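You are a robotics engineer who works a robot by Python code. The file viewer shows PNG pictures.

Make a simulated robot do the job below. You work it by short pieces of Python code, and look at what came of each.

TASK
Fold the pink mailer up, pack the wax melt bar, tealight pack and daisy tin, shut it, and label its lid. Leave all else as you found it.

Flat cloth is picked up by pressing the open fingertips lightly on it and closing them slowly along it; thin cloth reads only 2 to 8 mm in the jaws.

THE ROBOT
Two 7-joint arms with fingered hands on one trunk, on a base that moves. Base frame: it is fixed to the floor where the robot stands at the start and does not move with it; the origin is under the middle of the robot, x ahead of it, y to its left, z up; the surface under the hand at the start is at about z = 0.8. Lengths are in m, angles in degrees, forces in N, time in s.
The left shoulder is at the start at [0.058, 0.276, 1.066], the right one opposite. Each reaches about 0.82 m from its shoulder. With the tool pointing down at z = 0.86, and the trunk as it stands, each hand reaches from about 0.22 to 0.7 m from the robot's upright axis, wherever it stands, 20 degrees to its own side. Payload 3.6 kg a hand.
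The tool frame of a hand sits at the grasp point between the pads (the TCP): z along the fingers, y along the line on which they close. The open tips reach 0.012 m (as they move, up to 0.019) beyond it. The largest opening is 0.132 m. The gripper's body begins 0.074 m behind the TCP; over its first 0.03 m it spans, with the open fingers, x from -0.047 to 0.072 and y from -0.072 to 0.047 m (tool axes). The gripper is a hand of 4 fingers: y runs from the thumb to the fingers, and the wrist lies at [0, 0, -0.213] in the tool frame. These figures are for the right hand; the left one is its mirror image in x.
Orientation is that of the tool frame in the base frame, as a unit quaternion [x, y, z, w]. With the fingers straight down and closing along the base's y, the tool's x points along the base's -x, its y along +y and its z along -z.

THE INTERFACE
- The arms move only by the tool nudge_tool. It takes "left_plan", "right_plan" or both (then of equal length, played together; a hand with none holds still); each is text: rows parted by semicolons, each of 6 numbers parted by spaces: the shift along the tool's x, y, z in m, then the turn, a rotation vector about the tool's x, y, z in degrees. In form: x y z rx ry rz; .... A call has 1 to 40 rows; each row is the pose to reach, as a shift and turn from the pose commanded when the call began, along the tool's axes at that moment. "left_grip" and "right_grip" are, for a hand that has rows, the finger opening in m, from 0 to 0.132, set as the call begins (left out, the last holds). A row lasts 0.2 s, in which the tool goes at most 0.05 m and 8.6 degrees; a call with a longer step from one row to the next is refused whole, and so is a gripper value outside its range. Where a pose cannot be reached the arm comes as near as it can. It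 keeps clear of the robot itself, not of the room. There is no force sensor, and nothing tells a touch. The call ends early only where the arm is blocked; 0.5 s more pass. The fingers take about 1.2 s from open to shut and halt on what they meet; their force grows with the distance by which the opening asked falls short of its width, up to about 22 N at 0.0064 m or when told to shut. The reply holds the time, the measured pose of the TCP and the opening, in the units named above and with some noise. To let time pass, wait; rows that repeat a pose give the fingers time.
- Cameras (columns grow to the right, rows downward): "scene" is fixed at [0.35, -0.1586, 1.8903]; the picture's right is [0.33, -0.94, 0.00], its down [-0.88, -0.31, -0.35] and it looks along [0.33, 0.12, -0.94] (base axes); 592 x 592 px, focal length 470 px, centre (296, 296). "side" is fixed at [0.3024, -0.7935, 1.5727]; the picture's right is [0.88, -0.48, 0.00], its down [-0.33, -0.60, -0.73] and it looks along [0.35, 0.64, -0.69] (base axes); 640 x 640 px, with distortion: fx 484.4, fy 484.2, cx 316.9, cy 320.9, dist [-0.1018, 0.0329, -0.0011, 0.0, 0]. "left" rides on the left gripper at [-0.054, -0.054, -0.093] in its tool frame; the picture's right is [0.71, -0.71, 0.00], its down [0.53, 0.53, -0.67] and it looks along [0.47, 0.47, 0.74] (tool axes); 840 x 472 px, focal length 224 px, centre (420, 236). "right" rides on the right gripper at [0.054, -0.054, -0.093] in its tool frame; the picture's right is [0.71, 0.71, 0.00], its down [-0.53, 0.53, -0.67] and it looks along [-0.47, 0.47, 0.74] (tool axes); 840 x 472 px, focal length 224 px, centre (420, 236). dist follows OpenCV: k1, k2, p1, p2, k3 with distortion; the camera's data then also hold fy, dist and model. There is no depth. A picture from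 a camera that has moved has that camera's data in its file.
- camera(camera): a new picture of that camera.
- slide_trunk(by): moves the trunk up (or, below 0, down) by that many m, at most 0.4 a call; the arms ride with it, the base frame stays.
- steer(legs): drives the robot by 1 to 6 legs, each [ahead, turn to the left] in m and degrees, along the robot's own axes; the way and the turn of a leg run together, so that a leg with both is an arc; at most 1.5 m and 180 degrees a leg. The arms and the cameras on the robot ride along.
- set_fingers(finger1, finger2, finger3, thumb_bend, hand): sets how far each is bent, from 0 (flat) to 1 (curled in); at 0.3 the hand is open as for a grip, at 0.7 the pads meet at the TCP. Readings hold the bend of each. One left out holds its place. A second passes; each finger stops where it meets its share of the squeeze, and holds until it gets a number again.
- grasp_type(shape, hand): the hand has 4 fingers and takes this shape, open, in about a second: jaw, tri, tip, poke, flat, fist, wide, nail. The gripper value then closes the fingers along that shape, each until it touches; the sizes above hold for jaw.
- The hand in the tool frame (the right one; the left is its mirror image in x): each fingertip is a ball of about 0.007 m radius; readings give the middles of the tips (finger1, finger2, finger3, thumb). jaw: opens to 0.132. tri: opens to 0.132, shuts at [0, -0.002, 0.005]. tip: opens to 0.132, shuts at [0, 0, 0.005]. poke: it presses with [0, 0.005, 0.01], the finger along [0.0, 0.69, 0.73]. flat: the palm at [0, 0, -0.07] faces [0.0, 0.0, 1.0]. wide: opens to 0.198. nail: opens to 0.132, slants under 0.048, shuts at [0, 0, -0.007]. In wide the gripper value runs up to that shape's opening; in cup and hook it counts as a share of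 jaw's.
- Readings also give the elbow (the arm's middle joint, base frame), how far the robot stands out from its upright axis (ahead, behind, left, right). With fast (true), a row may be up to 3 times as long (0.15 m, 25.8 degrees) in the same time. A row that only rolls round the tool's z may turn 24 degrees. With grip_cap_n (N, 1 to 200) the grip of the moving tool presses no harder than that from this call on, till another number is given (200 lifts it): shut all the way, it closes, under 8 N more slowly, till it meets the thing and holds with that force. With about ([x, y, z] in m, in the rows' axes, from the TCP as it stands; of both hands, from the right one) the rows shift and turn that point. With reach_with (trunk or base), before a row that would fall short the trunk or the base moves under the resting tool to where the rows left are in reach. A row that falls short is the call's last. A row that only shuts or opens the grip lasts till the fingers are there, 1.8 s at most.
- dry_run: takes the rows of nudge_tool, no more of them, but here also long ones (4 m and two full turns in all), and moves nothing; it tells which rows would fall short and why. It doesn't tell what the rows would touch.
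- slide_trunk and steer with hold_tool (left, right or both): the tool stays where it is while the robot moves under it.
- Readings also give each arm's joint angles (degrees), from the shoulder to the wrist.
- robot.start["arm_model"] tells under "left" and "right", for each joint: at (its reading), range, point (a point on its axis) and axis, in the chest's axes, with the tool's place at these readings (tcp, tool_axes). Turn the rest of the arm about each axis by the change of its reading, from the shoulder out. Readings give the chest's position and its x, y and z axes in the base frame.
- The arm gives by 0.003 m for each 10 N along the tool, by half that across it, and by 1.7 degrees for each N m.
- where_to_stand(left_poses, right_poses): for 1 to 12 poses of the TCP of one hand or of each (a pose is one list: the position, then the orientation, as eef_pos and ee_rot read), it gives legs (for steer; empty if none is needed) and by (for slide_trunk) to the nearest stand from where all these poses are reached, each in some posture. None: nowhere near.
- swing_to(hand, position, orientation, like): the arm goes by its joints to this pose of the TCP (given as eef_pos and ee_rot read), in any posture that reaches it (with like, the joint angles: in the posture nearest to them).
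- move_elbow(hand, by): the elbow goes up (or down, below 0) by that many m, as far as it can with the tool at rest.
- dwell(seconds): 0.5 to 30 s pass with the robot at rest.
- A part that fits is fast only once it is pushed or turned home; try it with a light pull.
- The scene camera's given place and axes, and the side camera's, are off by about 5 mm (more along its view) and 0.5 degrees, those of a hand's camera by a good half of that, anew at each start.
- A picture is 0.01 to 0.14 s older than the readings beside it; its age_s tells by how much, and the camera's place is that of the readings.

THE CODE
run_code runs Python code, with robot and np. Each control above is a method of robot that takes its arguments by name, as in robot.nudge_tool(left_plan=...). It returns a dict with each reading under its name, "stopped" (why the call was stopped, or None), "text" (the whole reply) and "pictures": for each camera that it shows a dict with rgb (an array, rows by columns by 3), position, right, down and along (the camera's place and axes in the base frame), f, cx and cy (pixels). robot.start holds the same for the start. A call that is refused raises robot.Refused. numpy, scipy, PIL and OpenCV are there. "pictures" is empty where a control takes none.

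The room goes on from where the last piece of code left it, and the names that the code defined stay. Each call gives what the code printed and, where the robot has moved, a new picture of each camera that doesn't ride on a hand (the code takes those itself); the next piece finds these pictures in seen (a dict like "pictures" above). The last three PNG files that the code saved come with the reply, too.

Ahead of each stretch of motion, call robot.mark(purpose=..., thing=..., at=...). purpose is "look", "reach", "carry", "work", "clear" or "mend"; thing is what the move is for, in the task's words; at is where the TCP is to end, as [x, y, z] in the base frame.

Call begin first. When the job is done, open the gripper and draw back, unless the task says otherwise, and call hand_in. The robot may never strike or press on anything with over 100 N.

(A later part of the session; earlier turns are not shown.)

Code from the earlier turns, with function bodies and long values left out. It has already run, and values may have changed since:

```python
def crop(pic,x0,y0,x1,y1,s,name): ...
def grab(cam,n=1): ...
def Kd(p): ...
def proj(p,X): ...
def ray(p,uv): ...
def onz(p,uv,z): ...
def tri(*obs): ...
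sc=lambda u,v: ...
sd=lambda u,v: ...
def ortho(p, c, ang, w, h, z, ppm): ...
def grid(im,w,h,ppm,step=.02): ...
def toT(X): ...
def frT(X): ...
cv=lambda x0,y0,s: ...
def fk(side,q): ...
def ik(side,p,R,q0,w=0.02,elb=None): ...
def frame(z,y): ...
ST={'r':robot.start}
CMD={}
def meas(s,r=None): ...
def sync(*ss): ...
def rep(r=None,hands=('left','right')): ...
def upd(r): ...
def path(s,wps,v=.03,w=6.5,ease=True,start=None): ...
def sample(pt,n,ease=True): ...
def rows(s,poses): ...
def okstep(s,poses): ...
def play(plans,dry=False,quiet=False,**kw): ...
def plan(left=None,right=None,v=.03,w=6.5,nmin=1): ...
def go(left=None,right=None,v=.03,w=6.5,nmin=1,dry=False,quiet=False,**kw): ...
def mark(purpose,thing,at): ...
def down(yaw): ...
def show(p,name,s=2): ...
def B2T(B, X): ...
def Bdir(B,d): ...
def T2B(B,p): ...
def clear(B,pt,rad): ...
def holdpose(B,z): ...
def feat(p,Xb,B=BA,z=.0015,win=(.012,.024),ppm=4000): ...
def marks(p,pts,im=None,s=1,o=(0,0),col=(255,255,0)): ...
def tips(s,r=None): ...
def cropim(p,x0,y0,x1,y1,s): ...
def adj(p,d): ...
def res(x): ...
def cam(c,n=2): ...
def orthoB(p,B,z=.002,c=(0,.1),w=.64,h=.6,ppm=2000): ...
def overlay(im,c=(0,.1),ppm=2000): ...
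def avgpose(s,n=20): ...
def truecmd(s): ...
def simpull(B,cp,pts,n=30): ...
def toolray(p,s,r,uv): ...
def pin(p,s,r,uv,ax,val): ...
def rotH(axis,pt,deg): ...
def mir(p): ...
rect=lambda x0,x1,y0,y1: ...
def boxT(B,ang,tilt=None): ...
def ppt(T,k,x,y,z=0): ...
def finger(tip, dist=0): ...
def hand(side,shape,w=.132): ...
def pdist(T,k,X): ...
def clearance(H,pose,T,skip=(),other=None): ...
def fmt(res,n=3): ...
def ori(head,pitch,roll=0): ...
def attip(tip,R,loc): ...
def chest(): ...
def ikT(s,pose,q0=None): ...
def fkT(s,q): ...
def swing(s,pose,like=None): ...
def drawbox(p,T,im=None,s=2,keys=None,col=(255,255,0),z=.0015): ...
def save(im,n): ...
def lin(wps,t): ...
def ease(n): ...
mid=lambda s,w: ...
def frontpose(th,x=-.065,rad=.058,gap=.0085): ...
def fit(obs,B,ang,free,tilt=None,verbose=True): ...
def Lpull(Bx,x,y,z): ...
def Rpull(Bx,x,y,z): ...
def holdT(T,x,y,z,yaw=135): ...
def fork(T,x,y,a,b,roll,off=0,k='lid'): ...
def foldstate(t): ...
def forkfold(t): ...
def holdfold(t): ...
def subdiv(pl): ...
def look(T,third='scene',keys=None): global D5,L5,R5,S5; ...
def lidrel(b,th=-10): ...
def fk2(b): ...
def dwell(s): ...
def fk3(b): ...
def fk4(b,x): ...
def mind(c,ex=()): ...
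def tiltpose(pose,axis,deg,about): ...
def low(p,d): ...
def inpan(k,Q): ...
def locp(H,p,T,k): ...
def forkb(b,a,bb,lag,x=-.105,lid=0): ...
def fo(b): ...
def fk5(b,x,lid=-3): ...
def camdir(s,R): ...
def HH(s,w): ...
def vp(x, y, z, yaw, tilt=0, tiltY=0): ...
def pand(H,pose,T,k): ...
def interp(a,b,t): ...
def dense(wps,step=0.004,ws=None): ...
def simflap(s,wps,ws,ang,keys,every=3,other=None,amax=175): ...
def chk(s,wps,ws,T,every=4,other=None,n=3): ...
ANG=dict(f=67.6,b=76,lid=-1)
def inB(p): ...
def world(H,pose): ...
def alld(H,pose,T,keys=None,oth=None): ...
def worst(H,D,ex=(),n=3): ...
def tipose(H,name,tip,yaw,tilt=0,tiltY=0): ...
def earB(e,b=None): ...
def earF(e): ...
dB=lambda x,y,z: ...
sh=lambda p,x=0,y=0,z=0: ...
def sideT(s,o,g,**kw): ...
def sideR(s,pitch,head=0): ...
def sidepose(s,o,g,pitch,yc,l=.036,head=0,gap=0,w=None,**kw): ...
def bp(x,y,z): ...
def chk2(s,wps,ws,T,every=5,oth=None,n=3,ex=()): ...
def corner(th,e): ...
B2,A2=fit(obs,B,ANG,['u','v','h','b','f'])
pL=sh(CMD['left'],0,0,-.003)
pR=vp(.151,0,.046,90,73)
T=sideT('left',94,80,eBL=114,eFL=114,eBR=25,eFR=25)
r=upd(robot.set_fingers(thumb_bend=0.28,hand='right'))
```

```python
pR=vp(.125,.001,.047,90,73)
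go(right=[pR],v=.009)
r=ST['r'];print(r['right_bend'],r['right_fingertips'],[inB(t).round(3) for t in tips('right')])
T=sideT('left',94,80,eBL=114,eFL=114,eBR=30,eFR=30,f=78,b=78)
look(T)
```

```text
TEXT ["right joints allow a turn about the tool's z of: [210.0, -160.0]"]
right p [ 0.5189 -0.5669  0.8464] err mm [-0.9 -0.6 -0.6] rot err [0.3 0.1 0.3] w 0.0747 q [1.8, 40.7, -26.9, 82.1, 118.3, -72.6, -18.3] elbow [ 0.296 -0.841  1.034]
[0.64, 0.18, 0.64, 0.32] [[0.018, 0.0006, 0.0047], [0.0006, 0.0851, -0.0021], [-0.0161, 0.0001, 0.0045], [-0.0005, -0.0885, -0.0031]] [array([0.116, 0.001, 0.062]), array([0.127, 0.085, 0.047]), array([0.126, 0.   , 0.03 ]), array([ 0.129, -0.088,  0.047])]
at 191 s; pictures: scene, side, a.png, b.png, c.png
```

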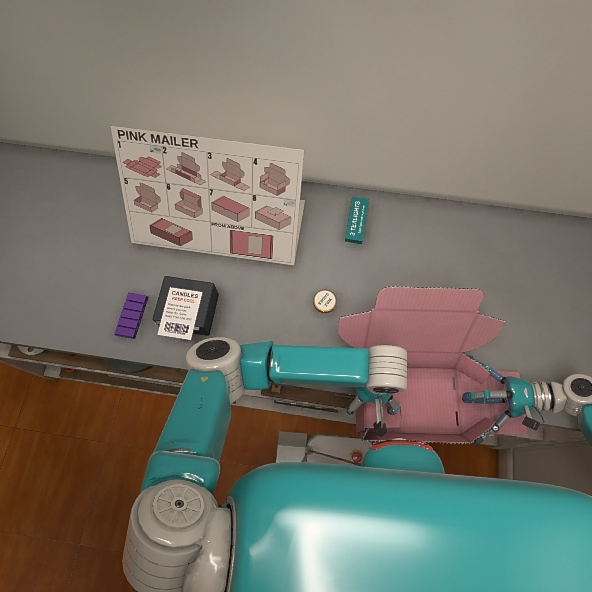

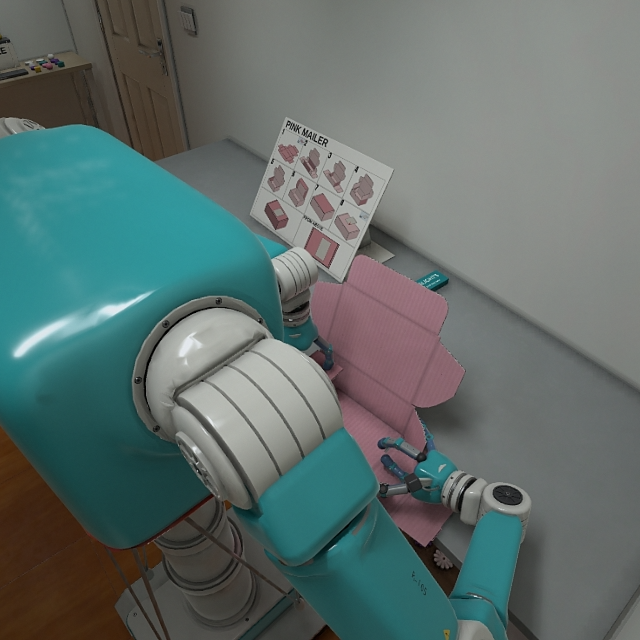

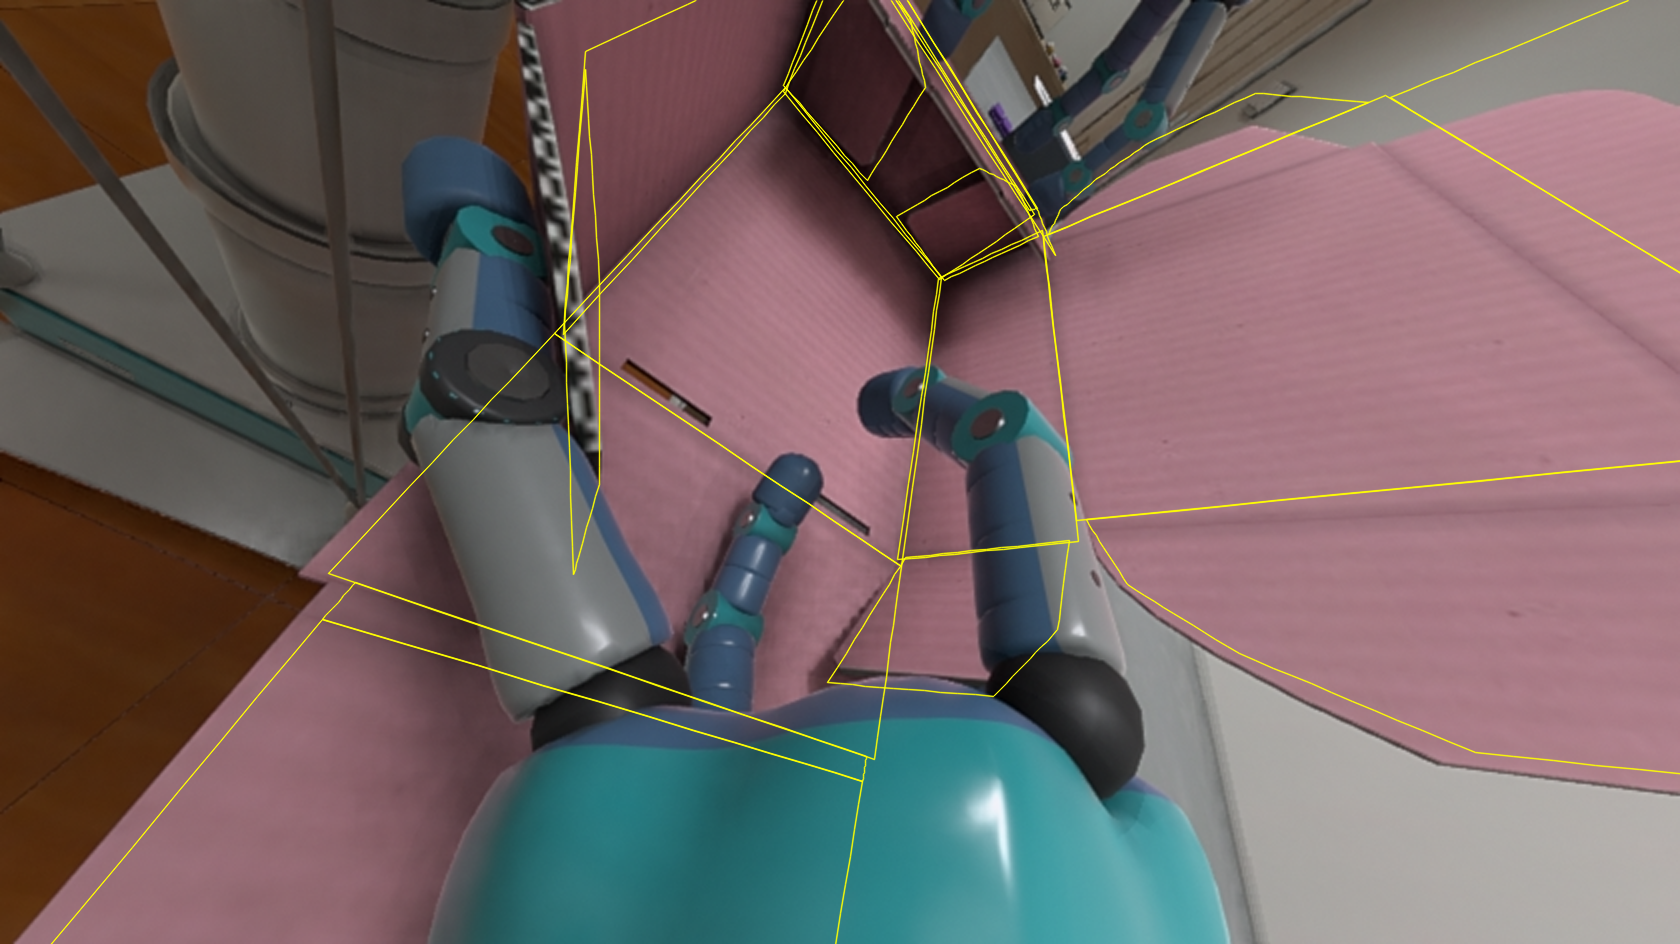

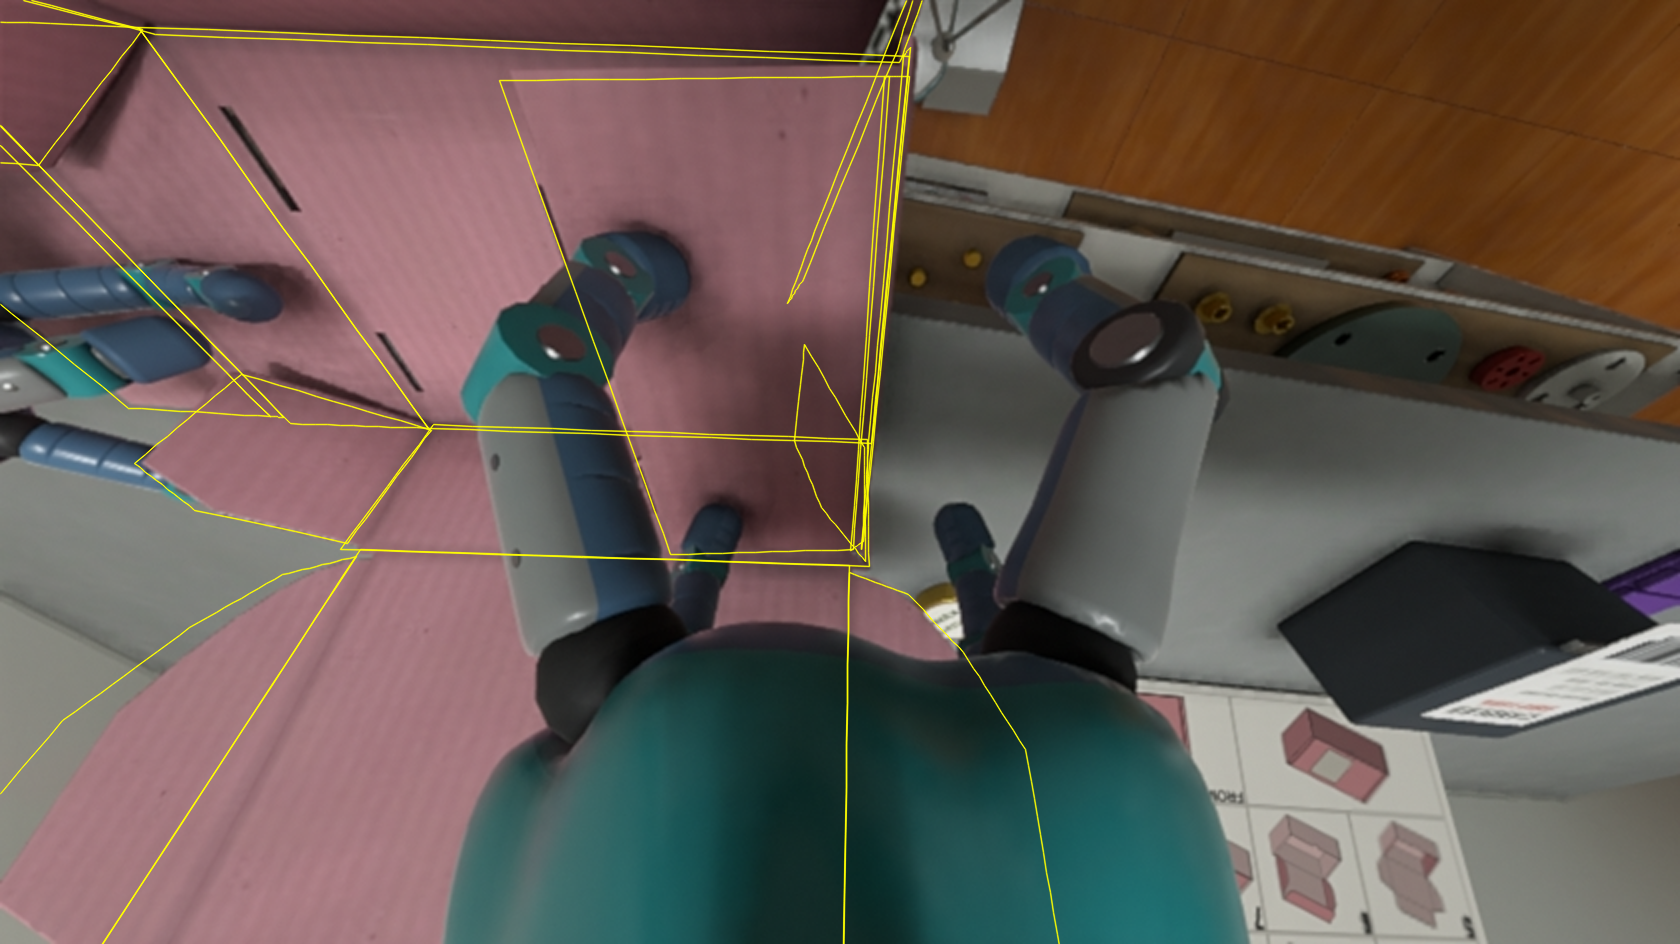

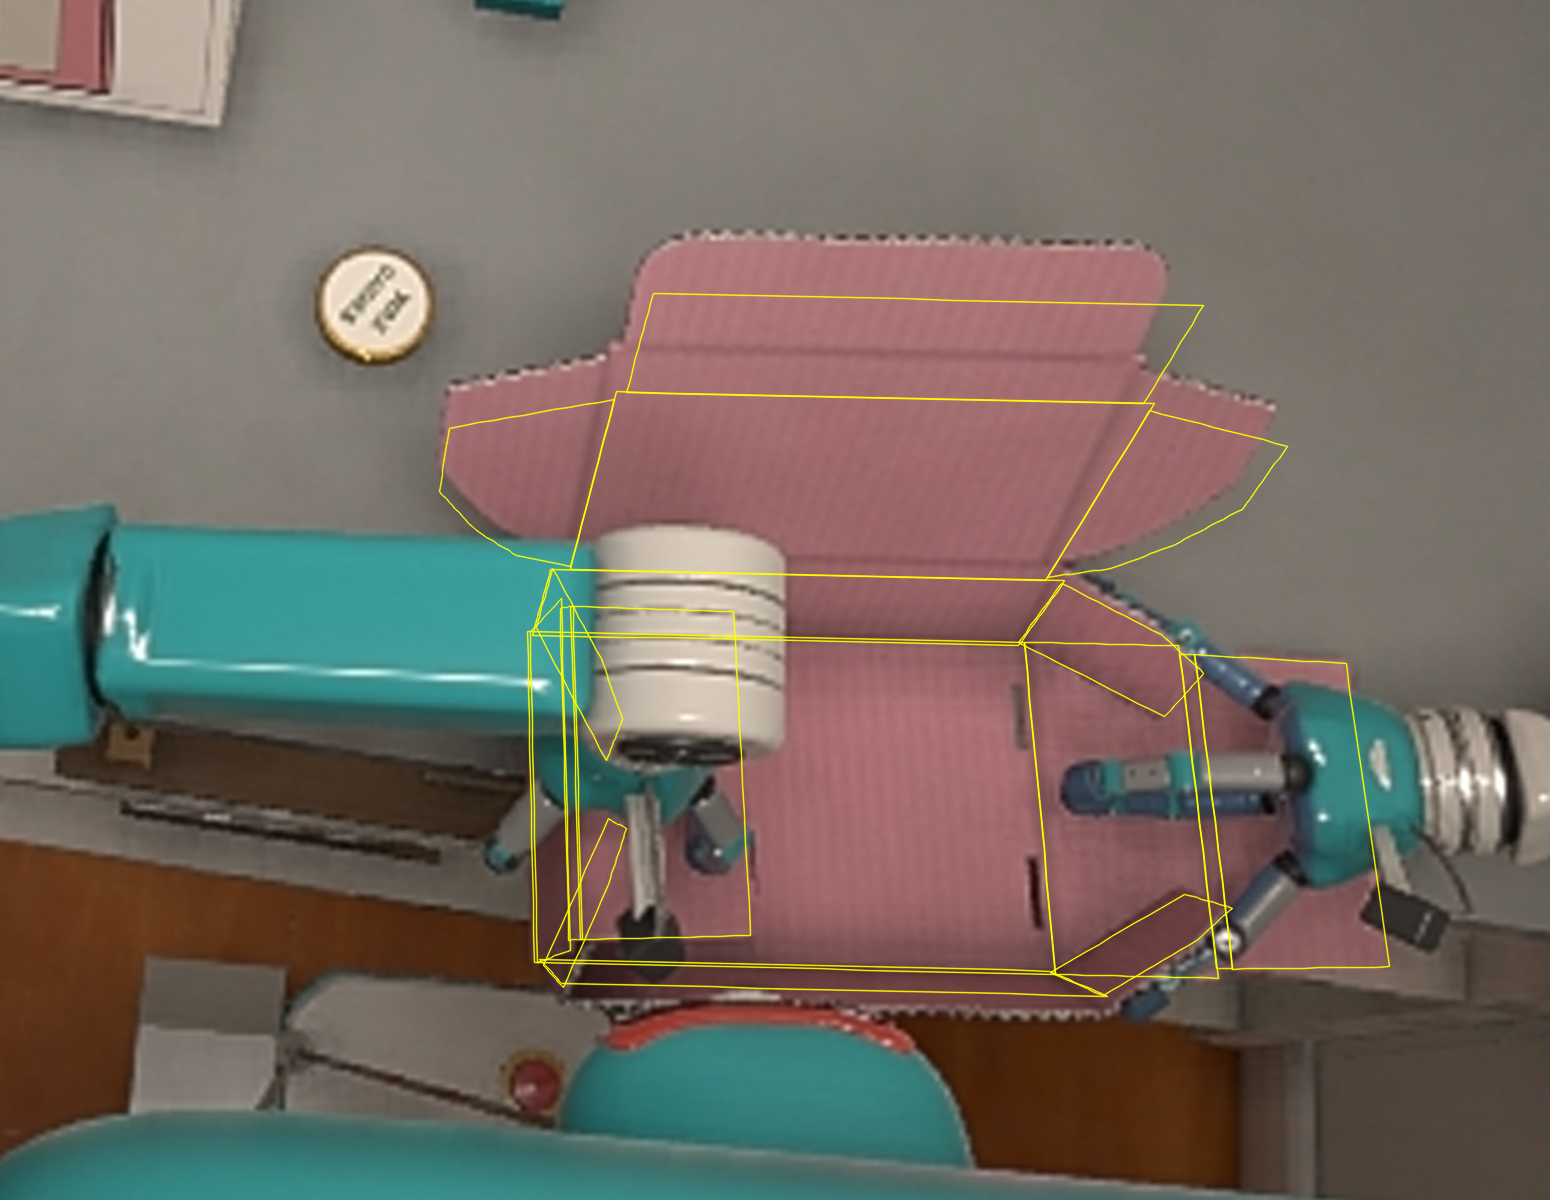

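```python
r=upd(robot.set_fingers(finger3=0.54,hand='right'))
print(r['right_bend'],r['right_fingertips']); rep(r,('right',))
print([inB(t).round(3) for t in tips('right')])
```

```text
[0.64, 0.17, 0.6, 0.32] [[0.018, 0.0006, 0.0047], [0.0001, 0.0867, -0.0016], [-0.0232, 0.0006, 0.0046], [-0.0005, -0.0885, -0.0031]]
right p [ 0.5203 -0.5651  0.8477] err mm [0.6 1.1 0.7] rot err [0.2 0.1 0.1] w 0.0747 q [1.8, 40.8, -27.0, 82.6, 118.3, -72.3, -17.8] elbow [ 0.296 -0.841  1.034]
[array([0.114, 0.002, 0.064]), array([0.125, 0.088, 0.048]), array([0.126, 0.002, 0.024]), array([ 0.127, -0.087,  0.048])]
at 192 s; pictures: scene, side
```

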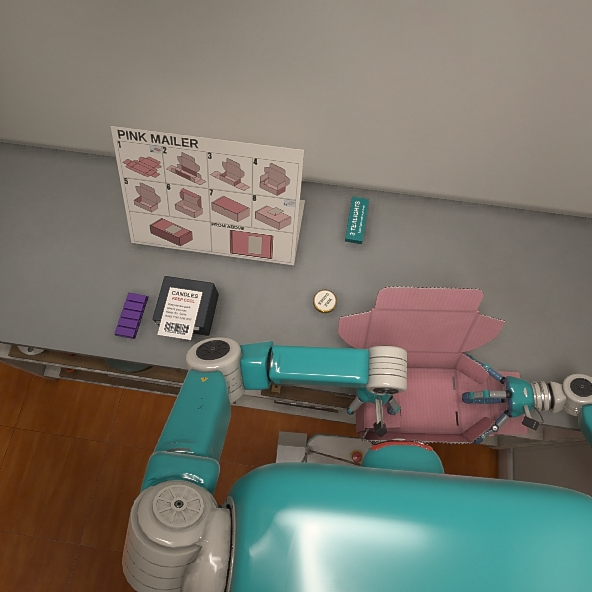

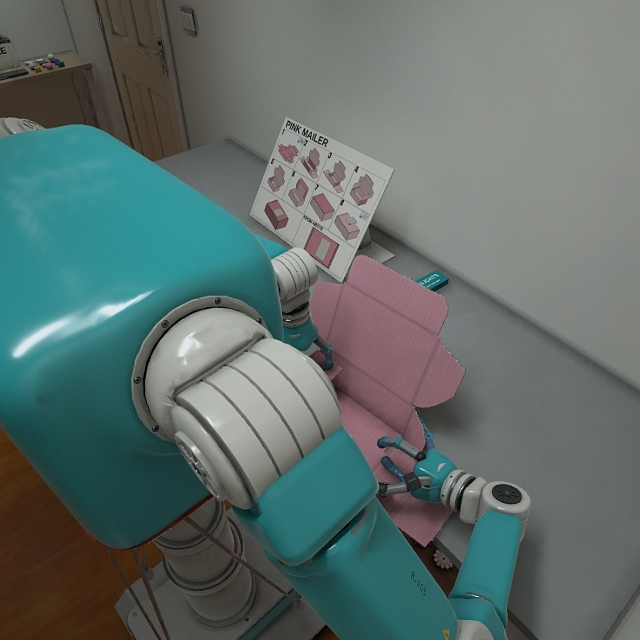

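```python
r=upd(robot.dwell(seconds=0.8))
print(r['right_bend'],r['right_fingertips']); rep(r,('right',)); print(truecmd('right'),CMD['right'][0])
R5=cam('right');L5=cam('left'); crop(R5,300,150,520,400,4,'a.png'); crop(L5,0,80,200,280,5,'b.png')
```

```text
[0.64, 0.17, 0.6, 0.32] [[0.018, 0.0006, 0.0047], [0.0001, 0.0867, -0.0016], [-0.0244, 0.0001, 0.0041], [-0.0005, -0.0885, -0.0031]]
right p [ 0.5203 -0.5649  0.848 ] err mm [0.5 1.3 1. ] rot err [0.2 0.1 0.1] w 0.0747 q [1.8, 40.8, -27.0, 82.7, 118.2, -72.2, -17.7] elbow [ 0.298 -0.842  1.039]
[ 0.5202 -0.5664  0.8462] [ 0.5198 -0.5662  0.847 ]
at 193 s; pictures: scene, side, a.png, b.png
```

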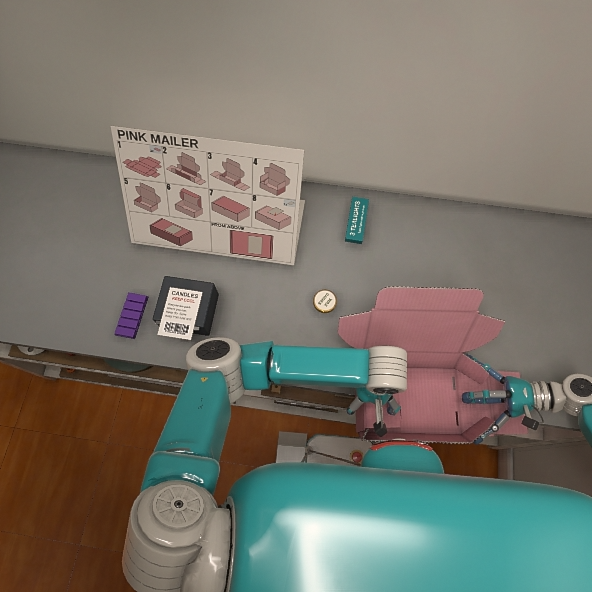

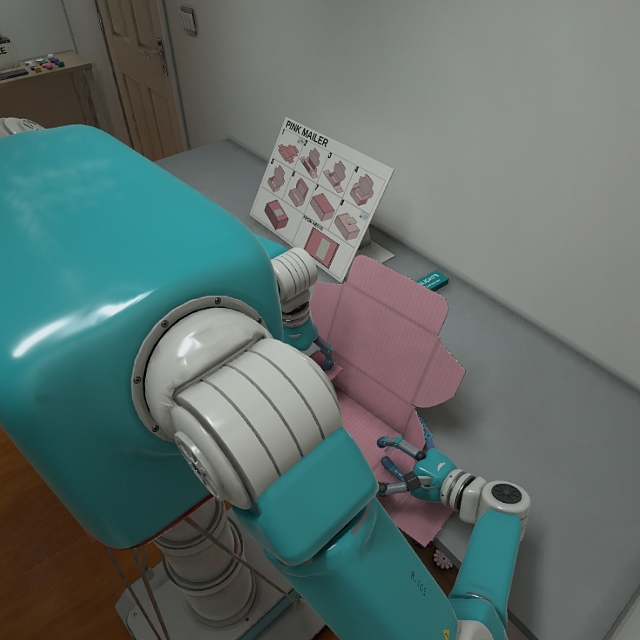

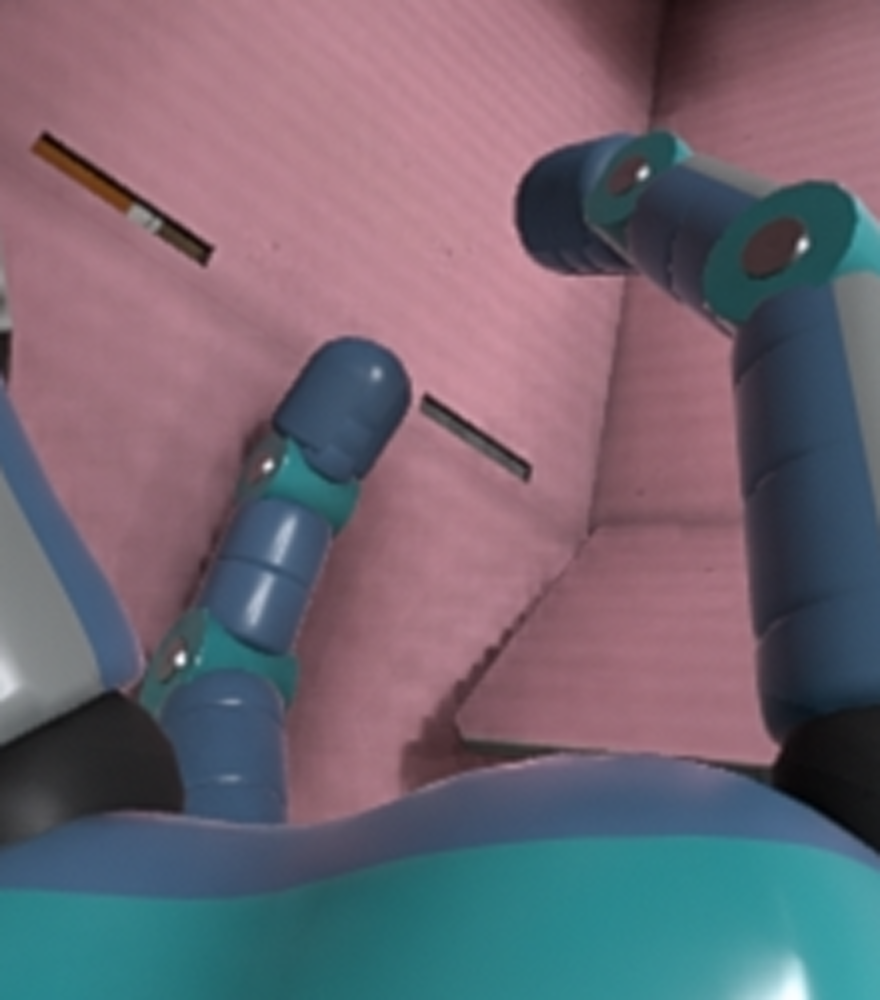

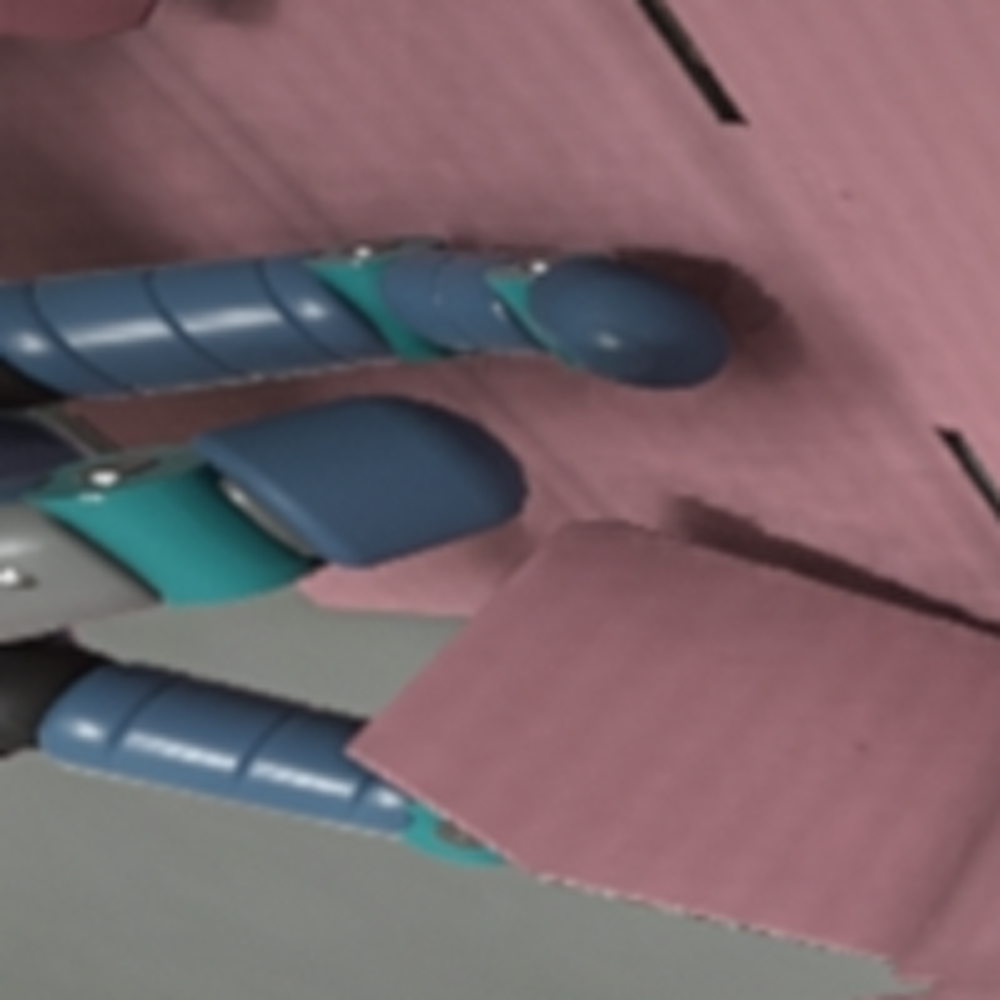

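```python
pL=vp(-.108,.002,.103,45)
mark('work','front and back walls of the mailer',CMD['right'][0])
go(left=[pL],nmin=2)
r=upd(robot.set_fingers(finger2=0.26,thumb_bend=0.36,hand='right'))
print(r['right_bend'],r['right_fingertips']); print([inB(t).round(3) for t in tips('right')])
T=sideT('left',90,72,eBL=95,eFL=95,eBR=33,eFR=33,f=86,b=86)
look(T)
```

```text
TEXT ["left joints allow a turn about the tool's z of: [240.0, -140.0]"]
left p [ 0.4899 -0.3352  0.9039] err mm [-0.8 -0.2  0.9] rot err [-0.1  0.1 -0.1] w 0.1005 q [47.1, 14.7, -69.6, 108.0, 49.6, -101.3, 50.2] elbow [ 0.46  -0.05   1.079]
[0.64, 0.23, 0.57, 0.46] [[0.018, 0.0006, 0.0047], [-0.0002, 0.08, 0.0019], [-0.028, -0.0003, 0.0051], [-0.0001, -0.0541, 0.0074]]
[array([ 0.116, -0.   ,  0.064]), array([0.123, 0.079, 0.048]), array([ 0.129, -0.001,  0.02 ]), array([ 0.119, -0.055,  0.046])]
at 194 s; pictures: scene, side, a.png, b.png, c.png
```

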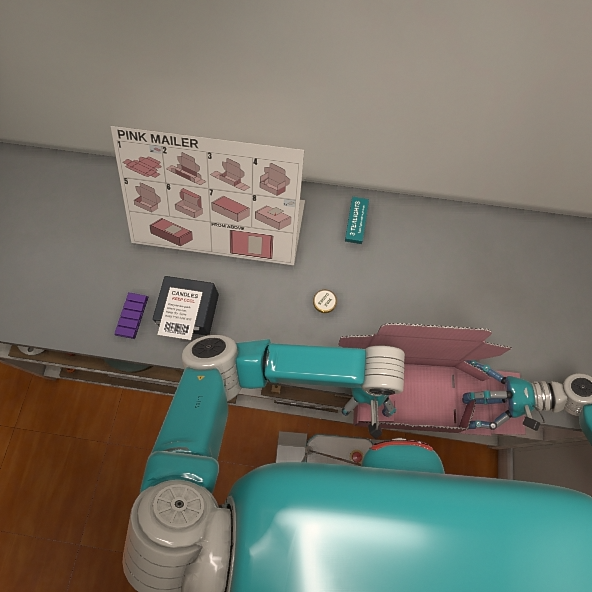

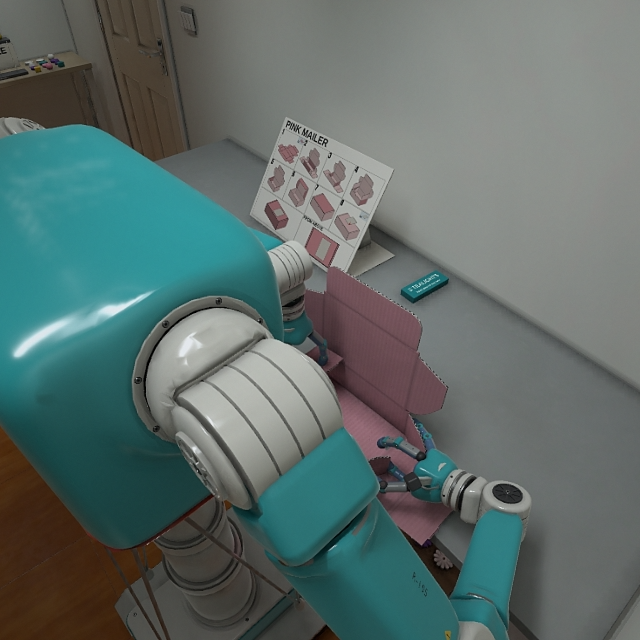

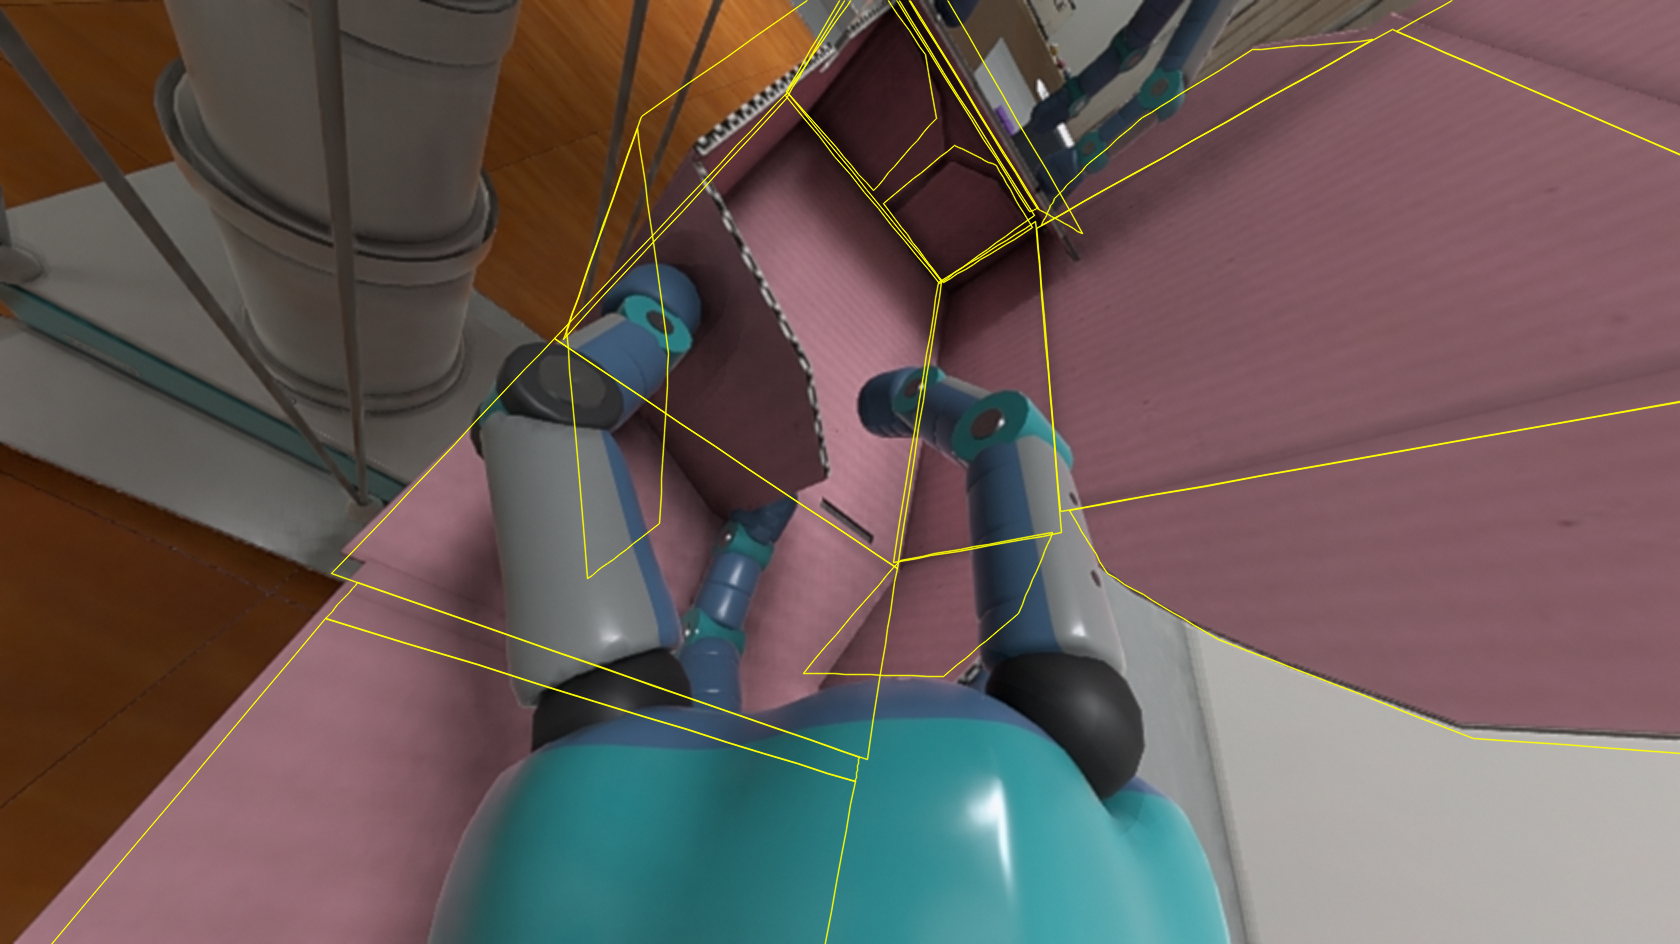

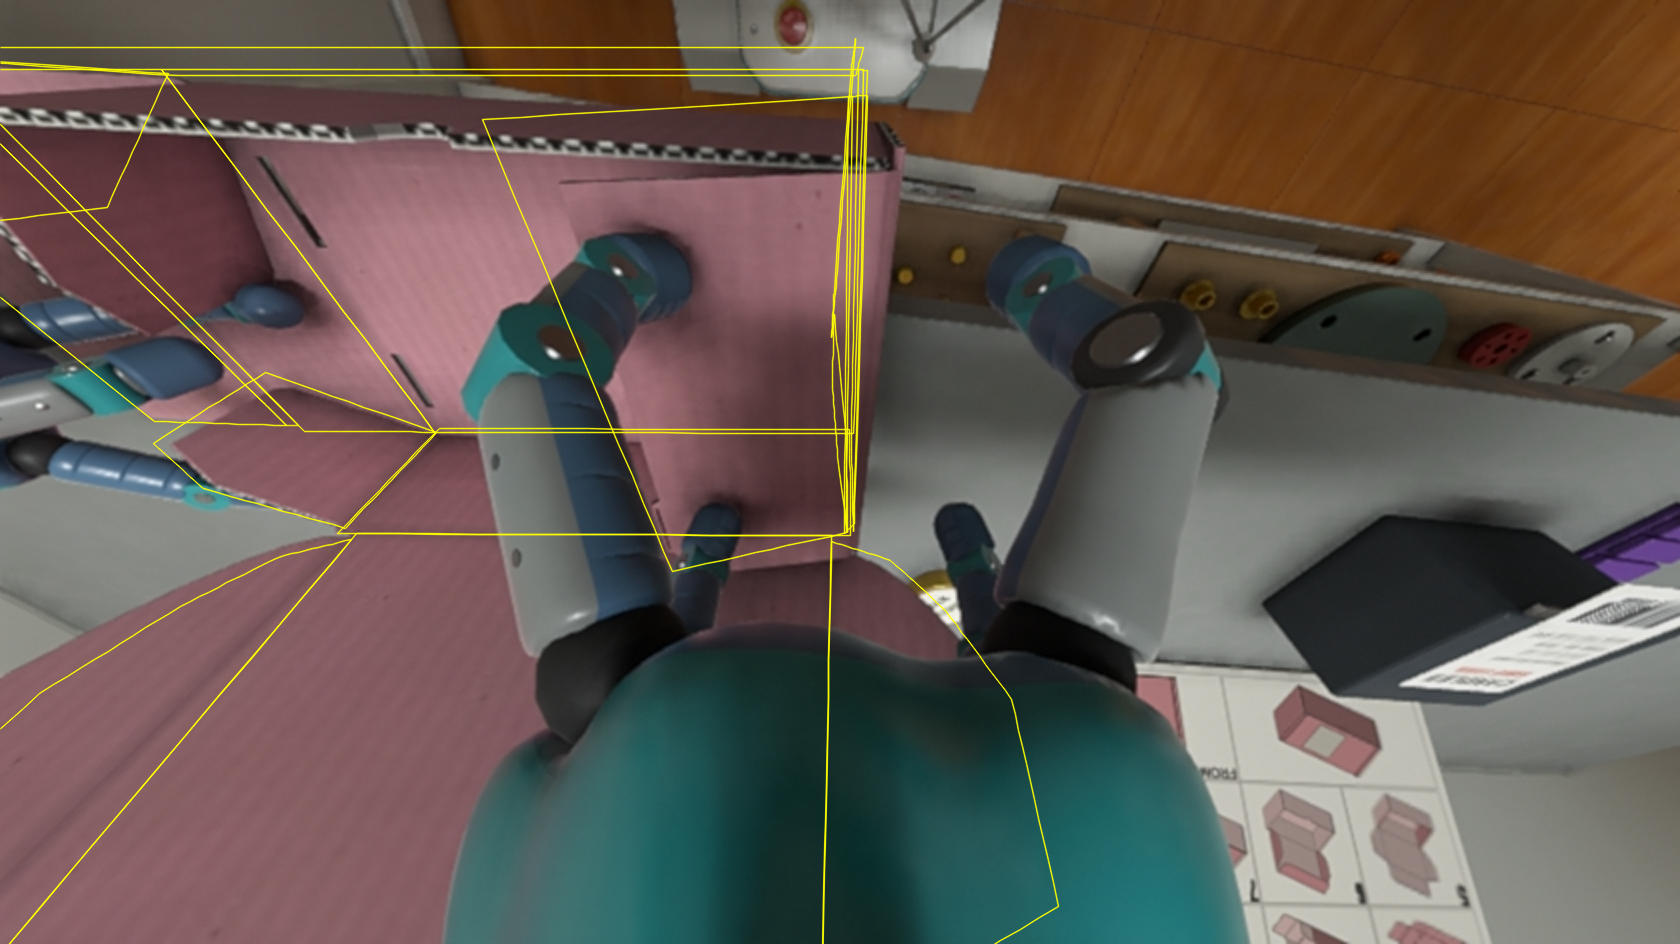

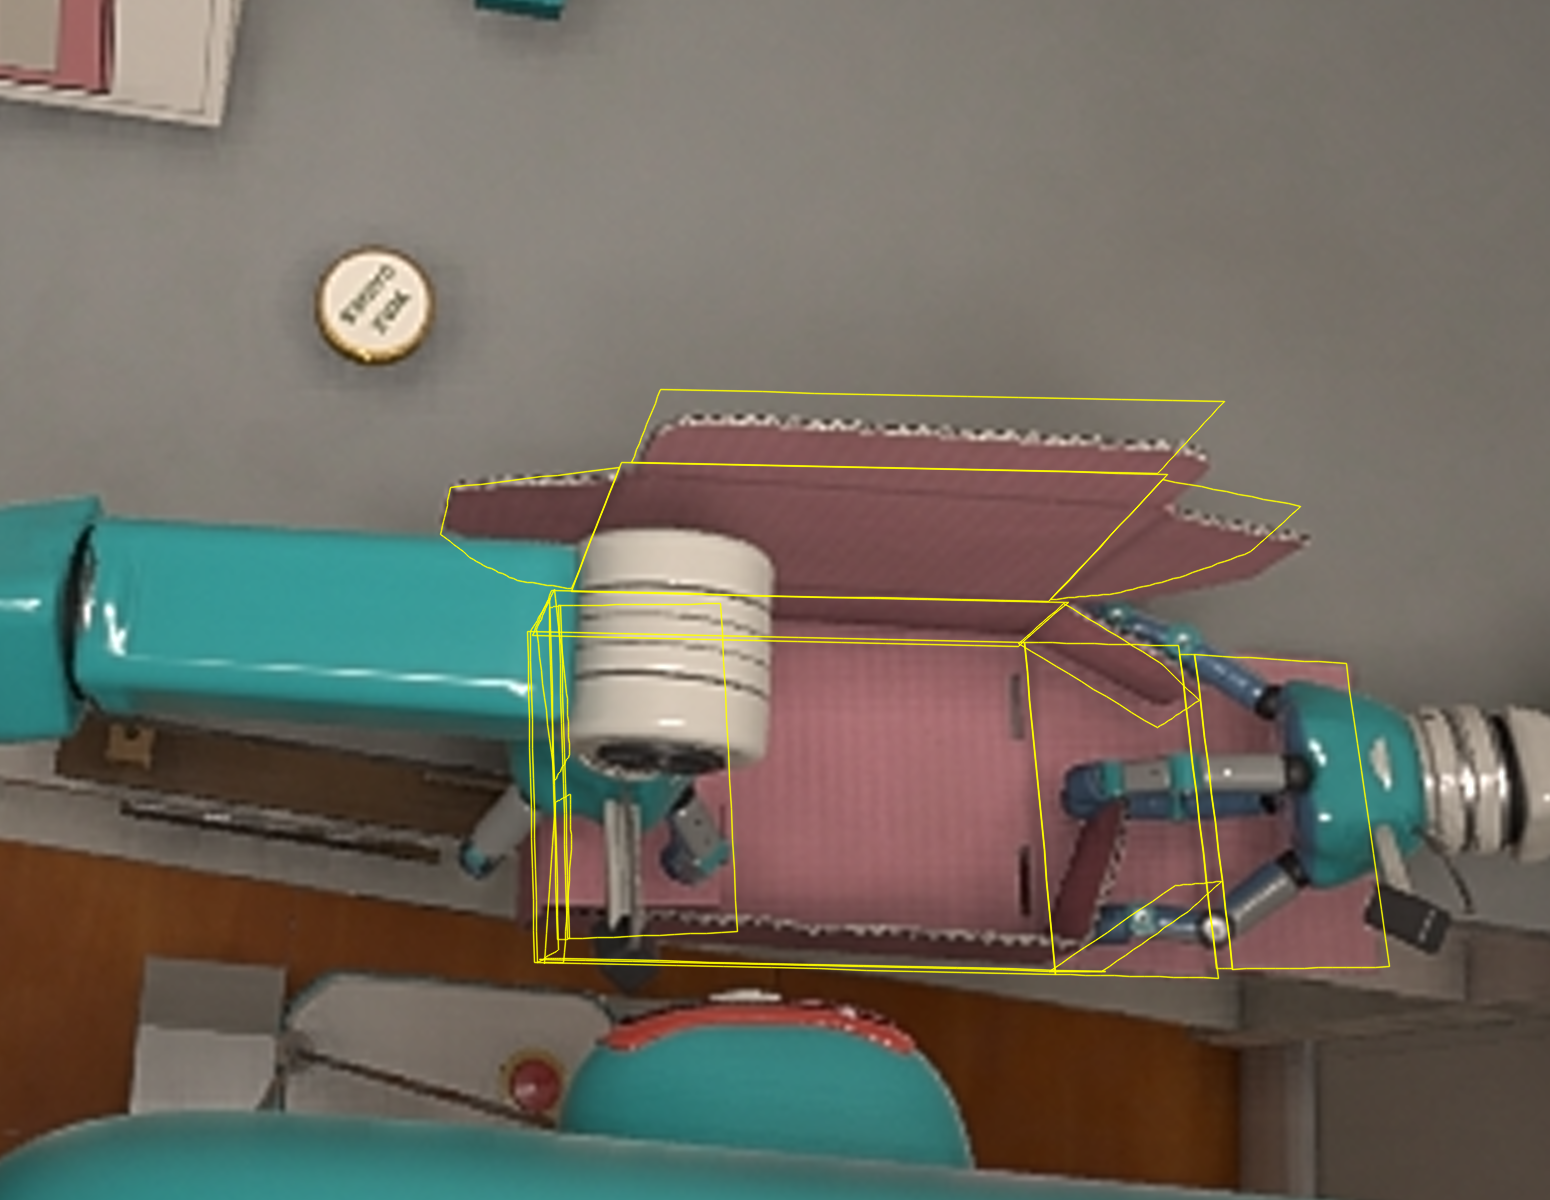

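```python
r=upd(robot.dwell(seconds=0.6))
print(r['right_bend'],r['right_fingertips']); rep(r); print([inB(t).round(3) for t in tips('right')])
look(T)
```

```text
[0.64, 0.23, 0.57, 0.47] [[0.018, 0.0006, 0.0047], [-0.0002, 0.08, 0.0019], [-0.028, -0.0003, 0.0051], [0.0004, -0.0522, 0.0078]]
left p [ 0.4897 -0.3356  0.904 ] err mm [-1.1 -0.5  1. ] rot err [-0.1  0.1  0. ] w 0.1003 q [47.1, 14.6, -69.6, 107.9, 49.6, -101.3, 50.2] elbow [ 0.46  -0.05   1.079]
right p [ 0.5183 -0.5674  0.8485] err mm [-1.5 -1.1  1.5] rot err [-0.1 -0.1  0.7] w 0.0404 q [1.9, 41.1, -27.0, 82.9, 118.1, -72.5, -17.7] elbow [ 0.299 -0.841  1.039]
[array([ 0.116, -0.   ,  0.064]), array([0.123, 0.079, 0.048]), array([ 0.129, -0.001,  0.02 ]), array([ 0.119, -0.053,  0.046])]
at 195 s; pictures: scene, side, a.png, b.png, c.png
```

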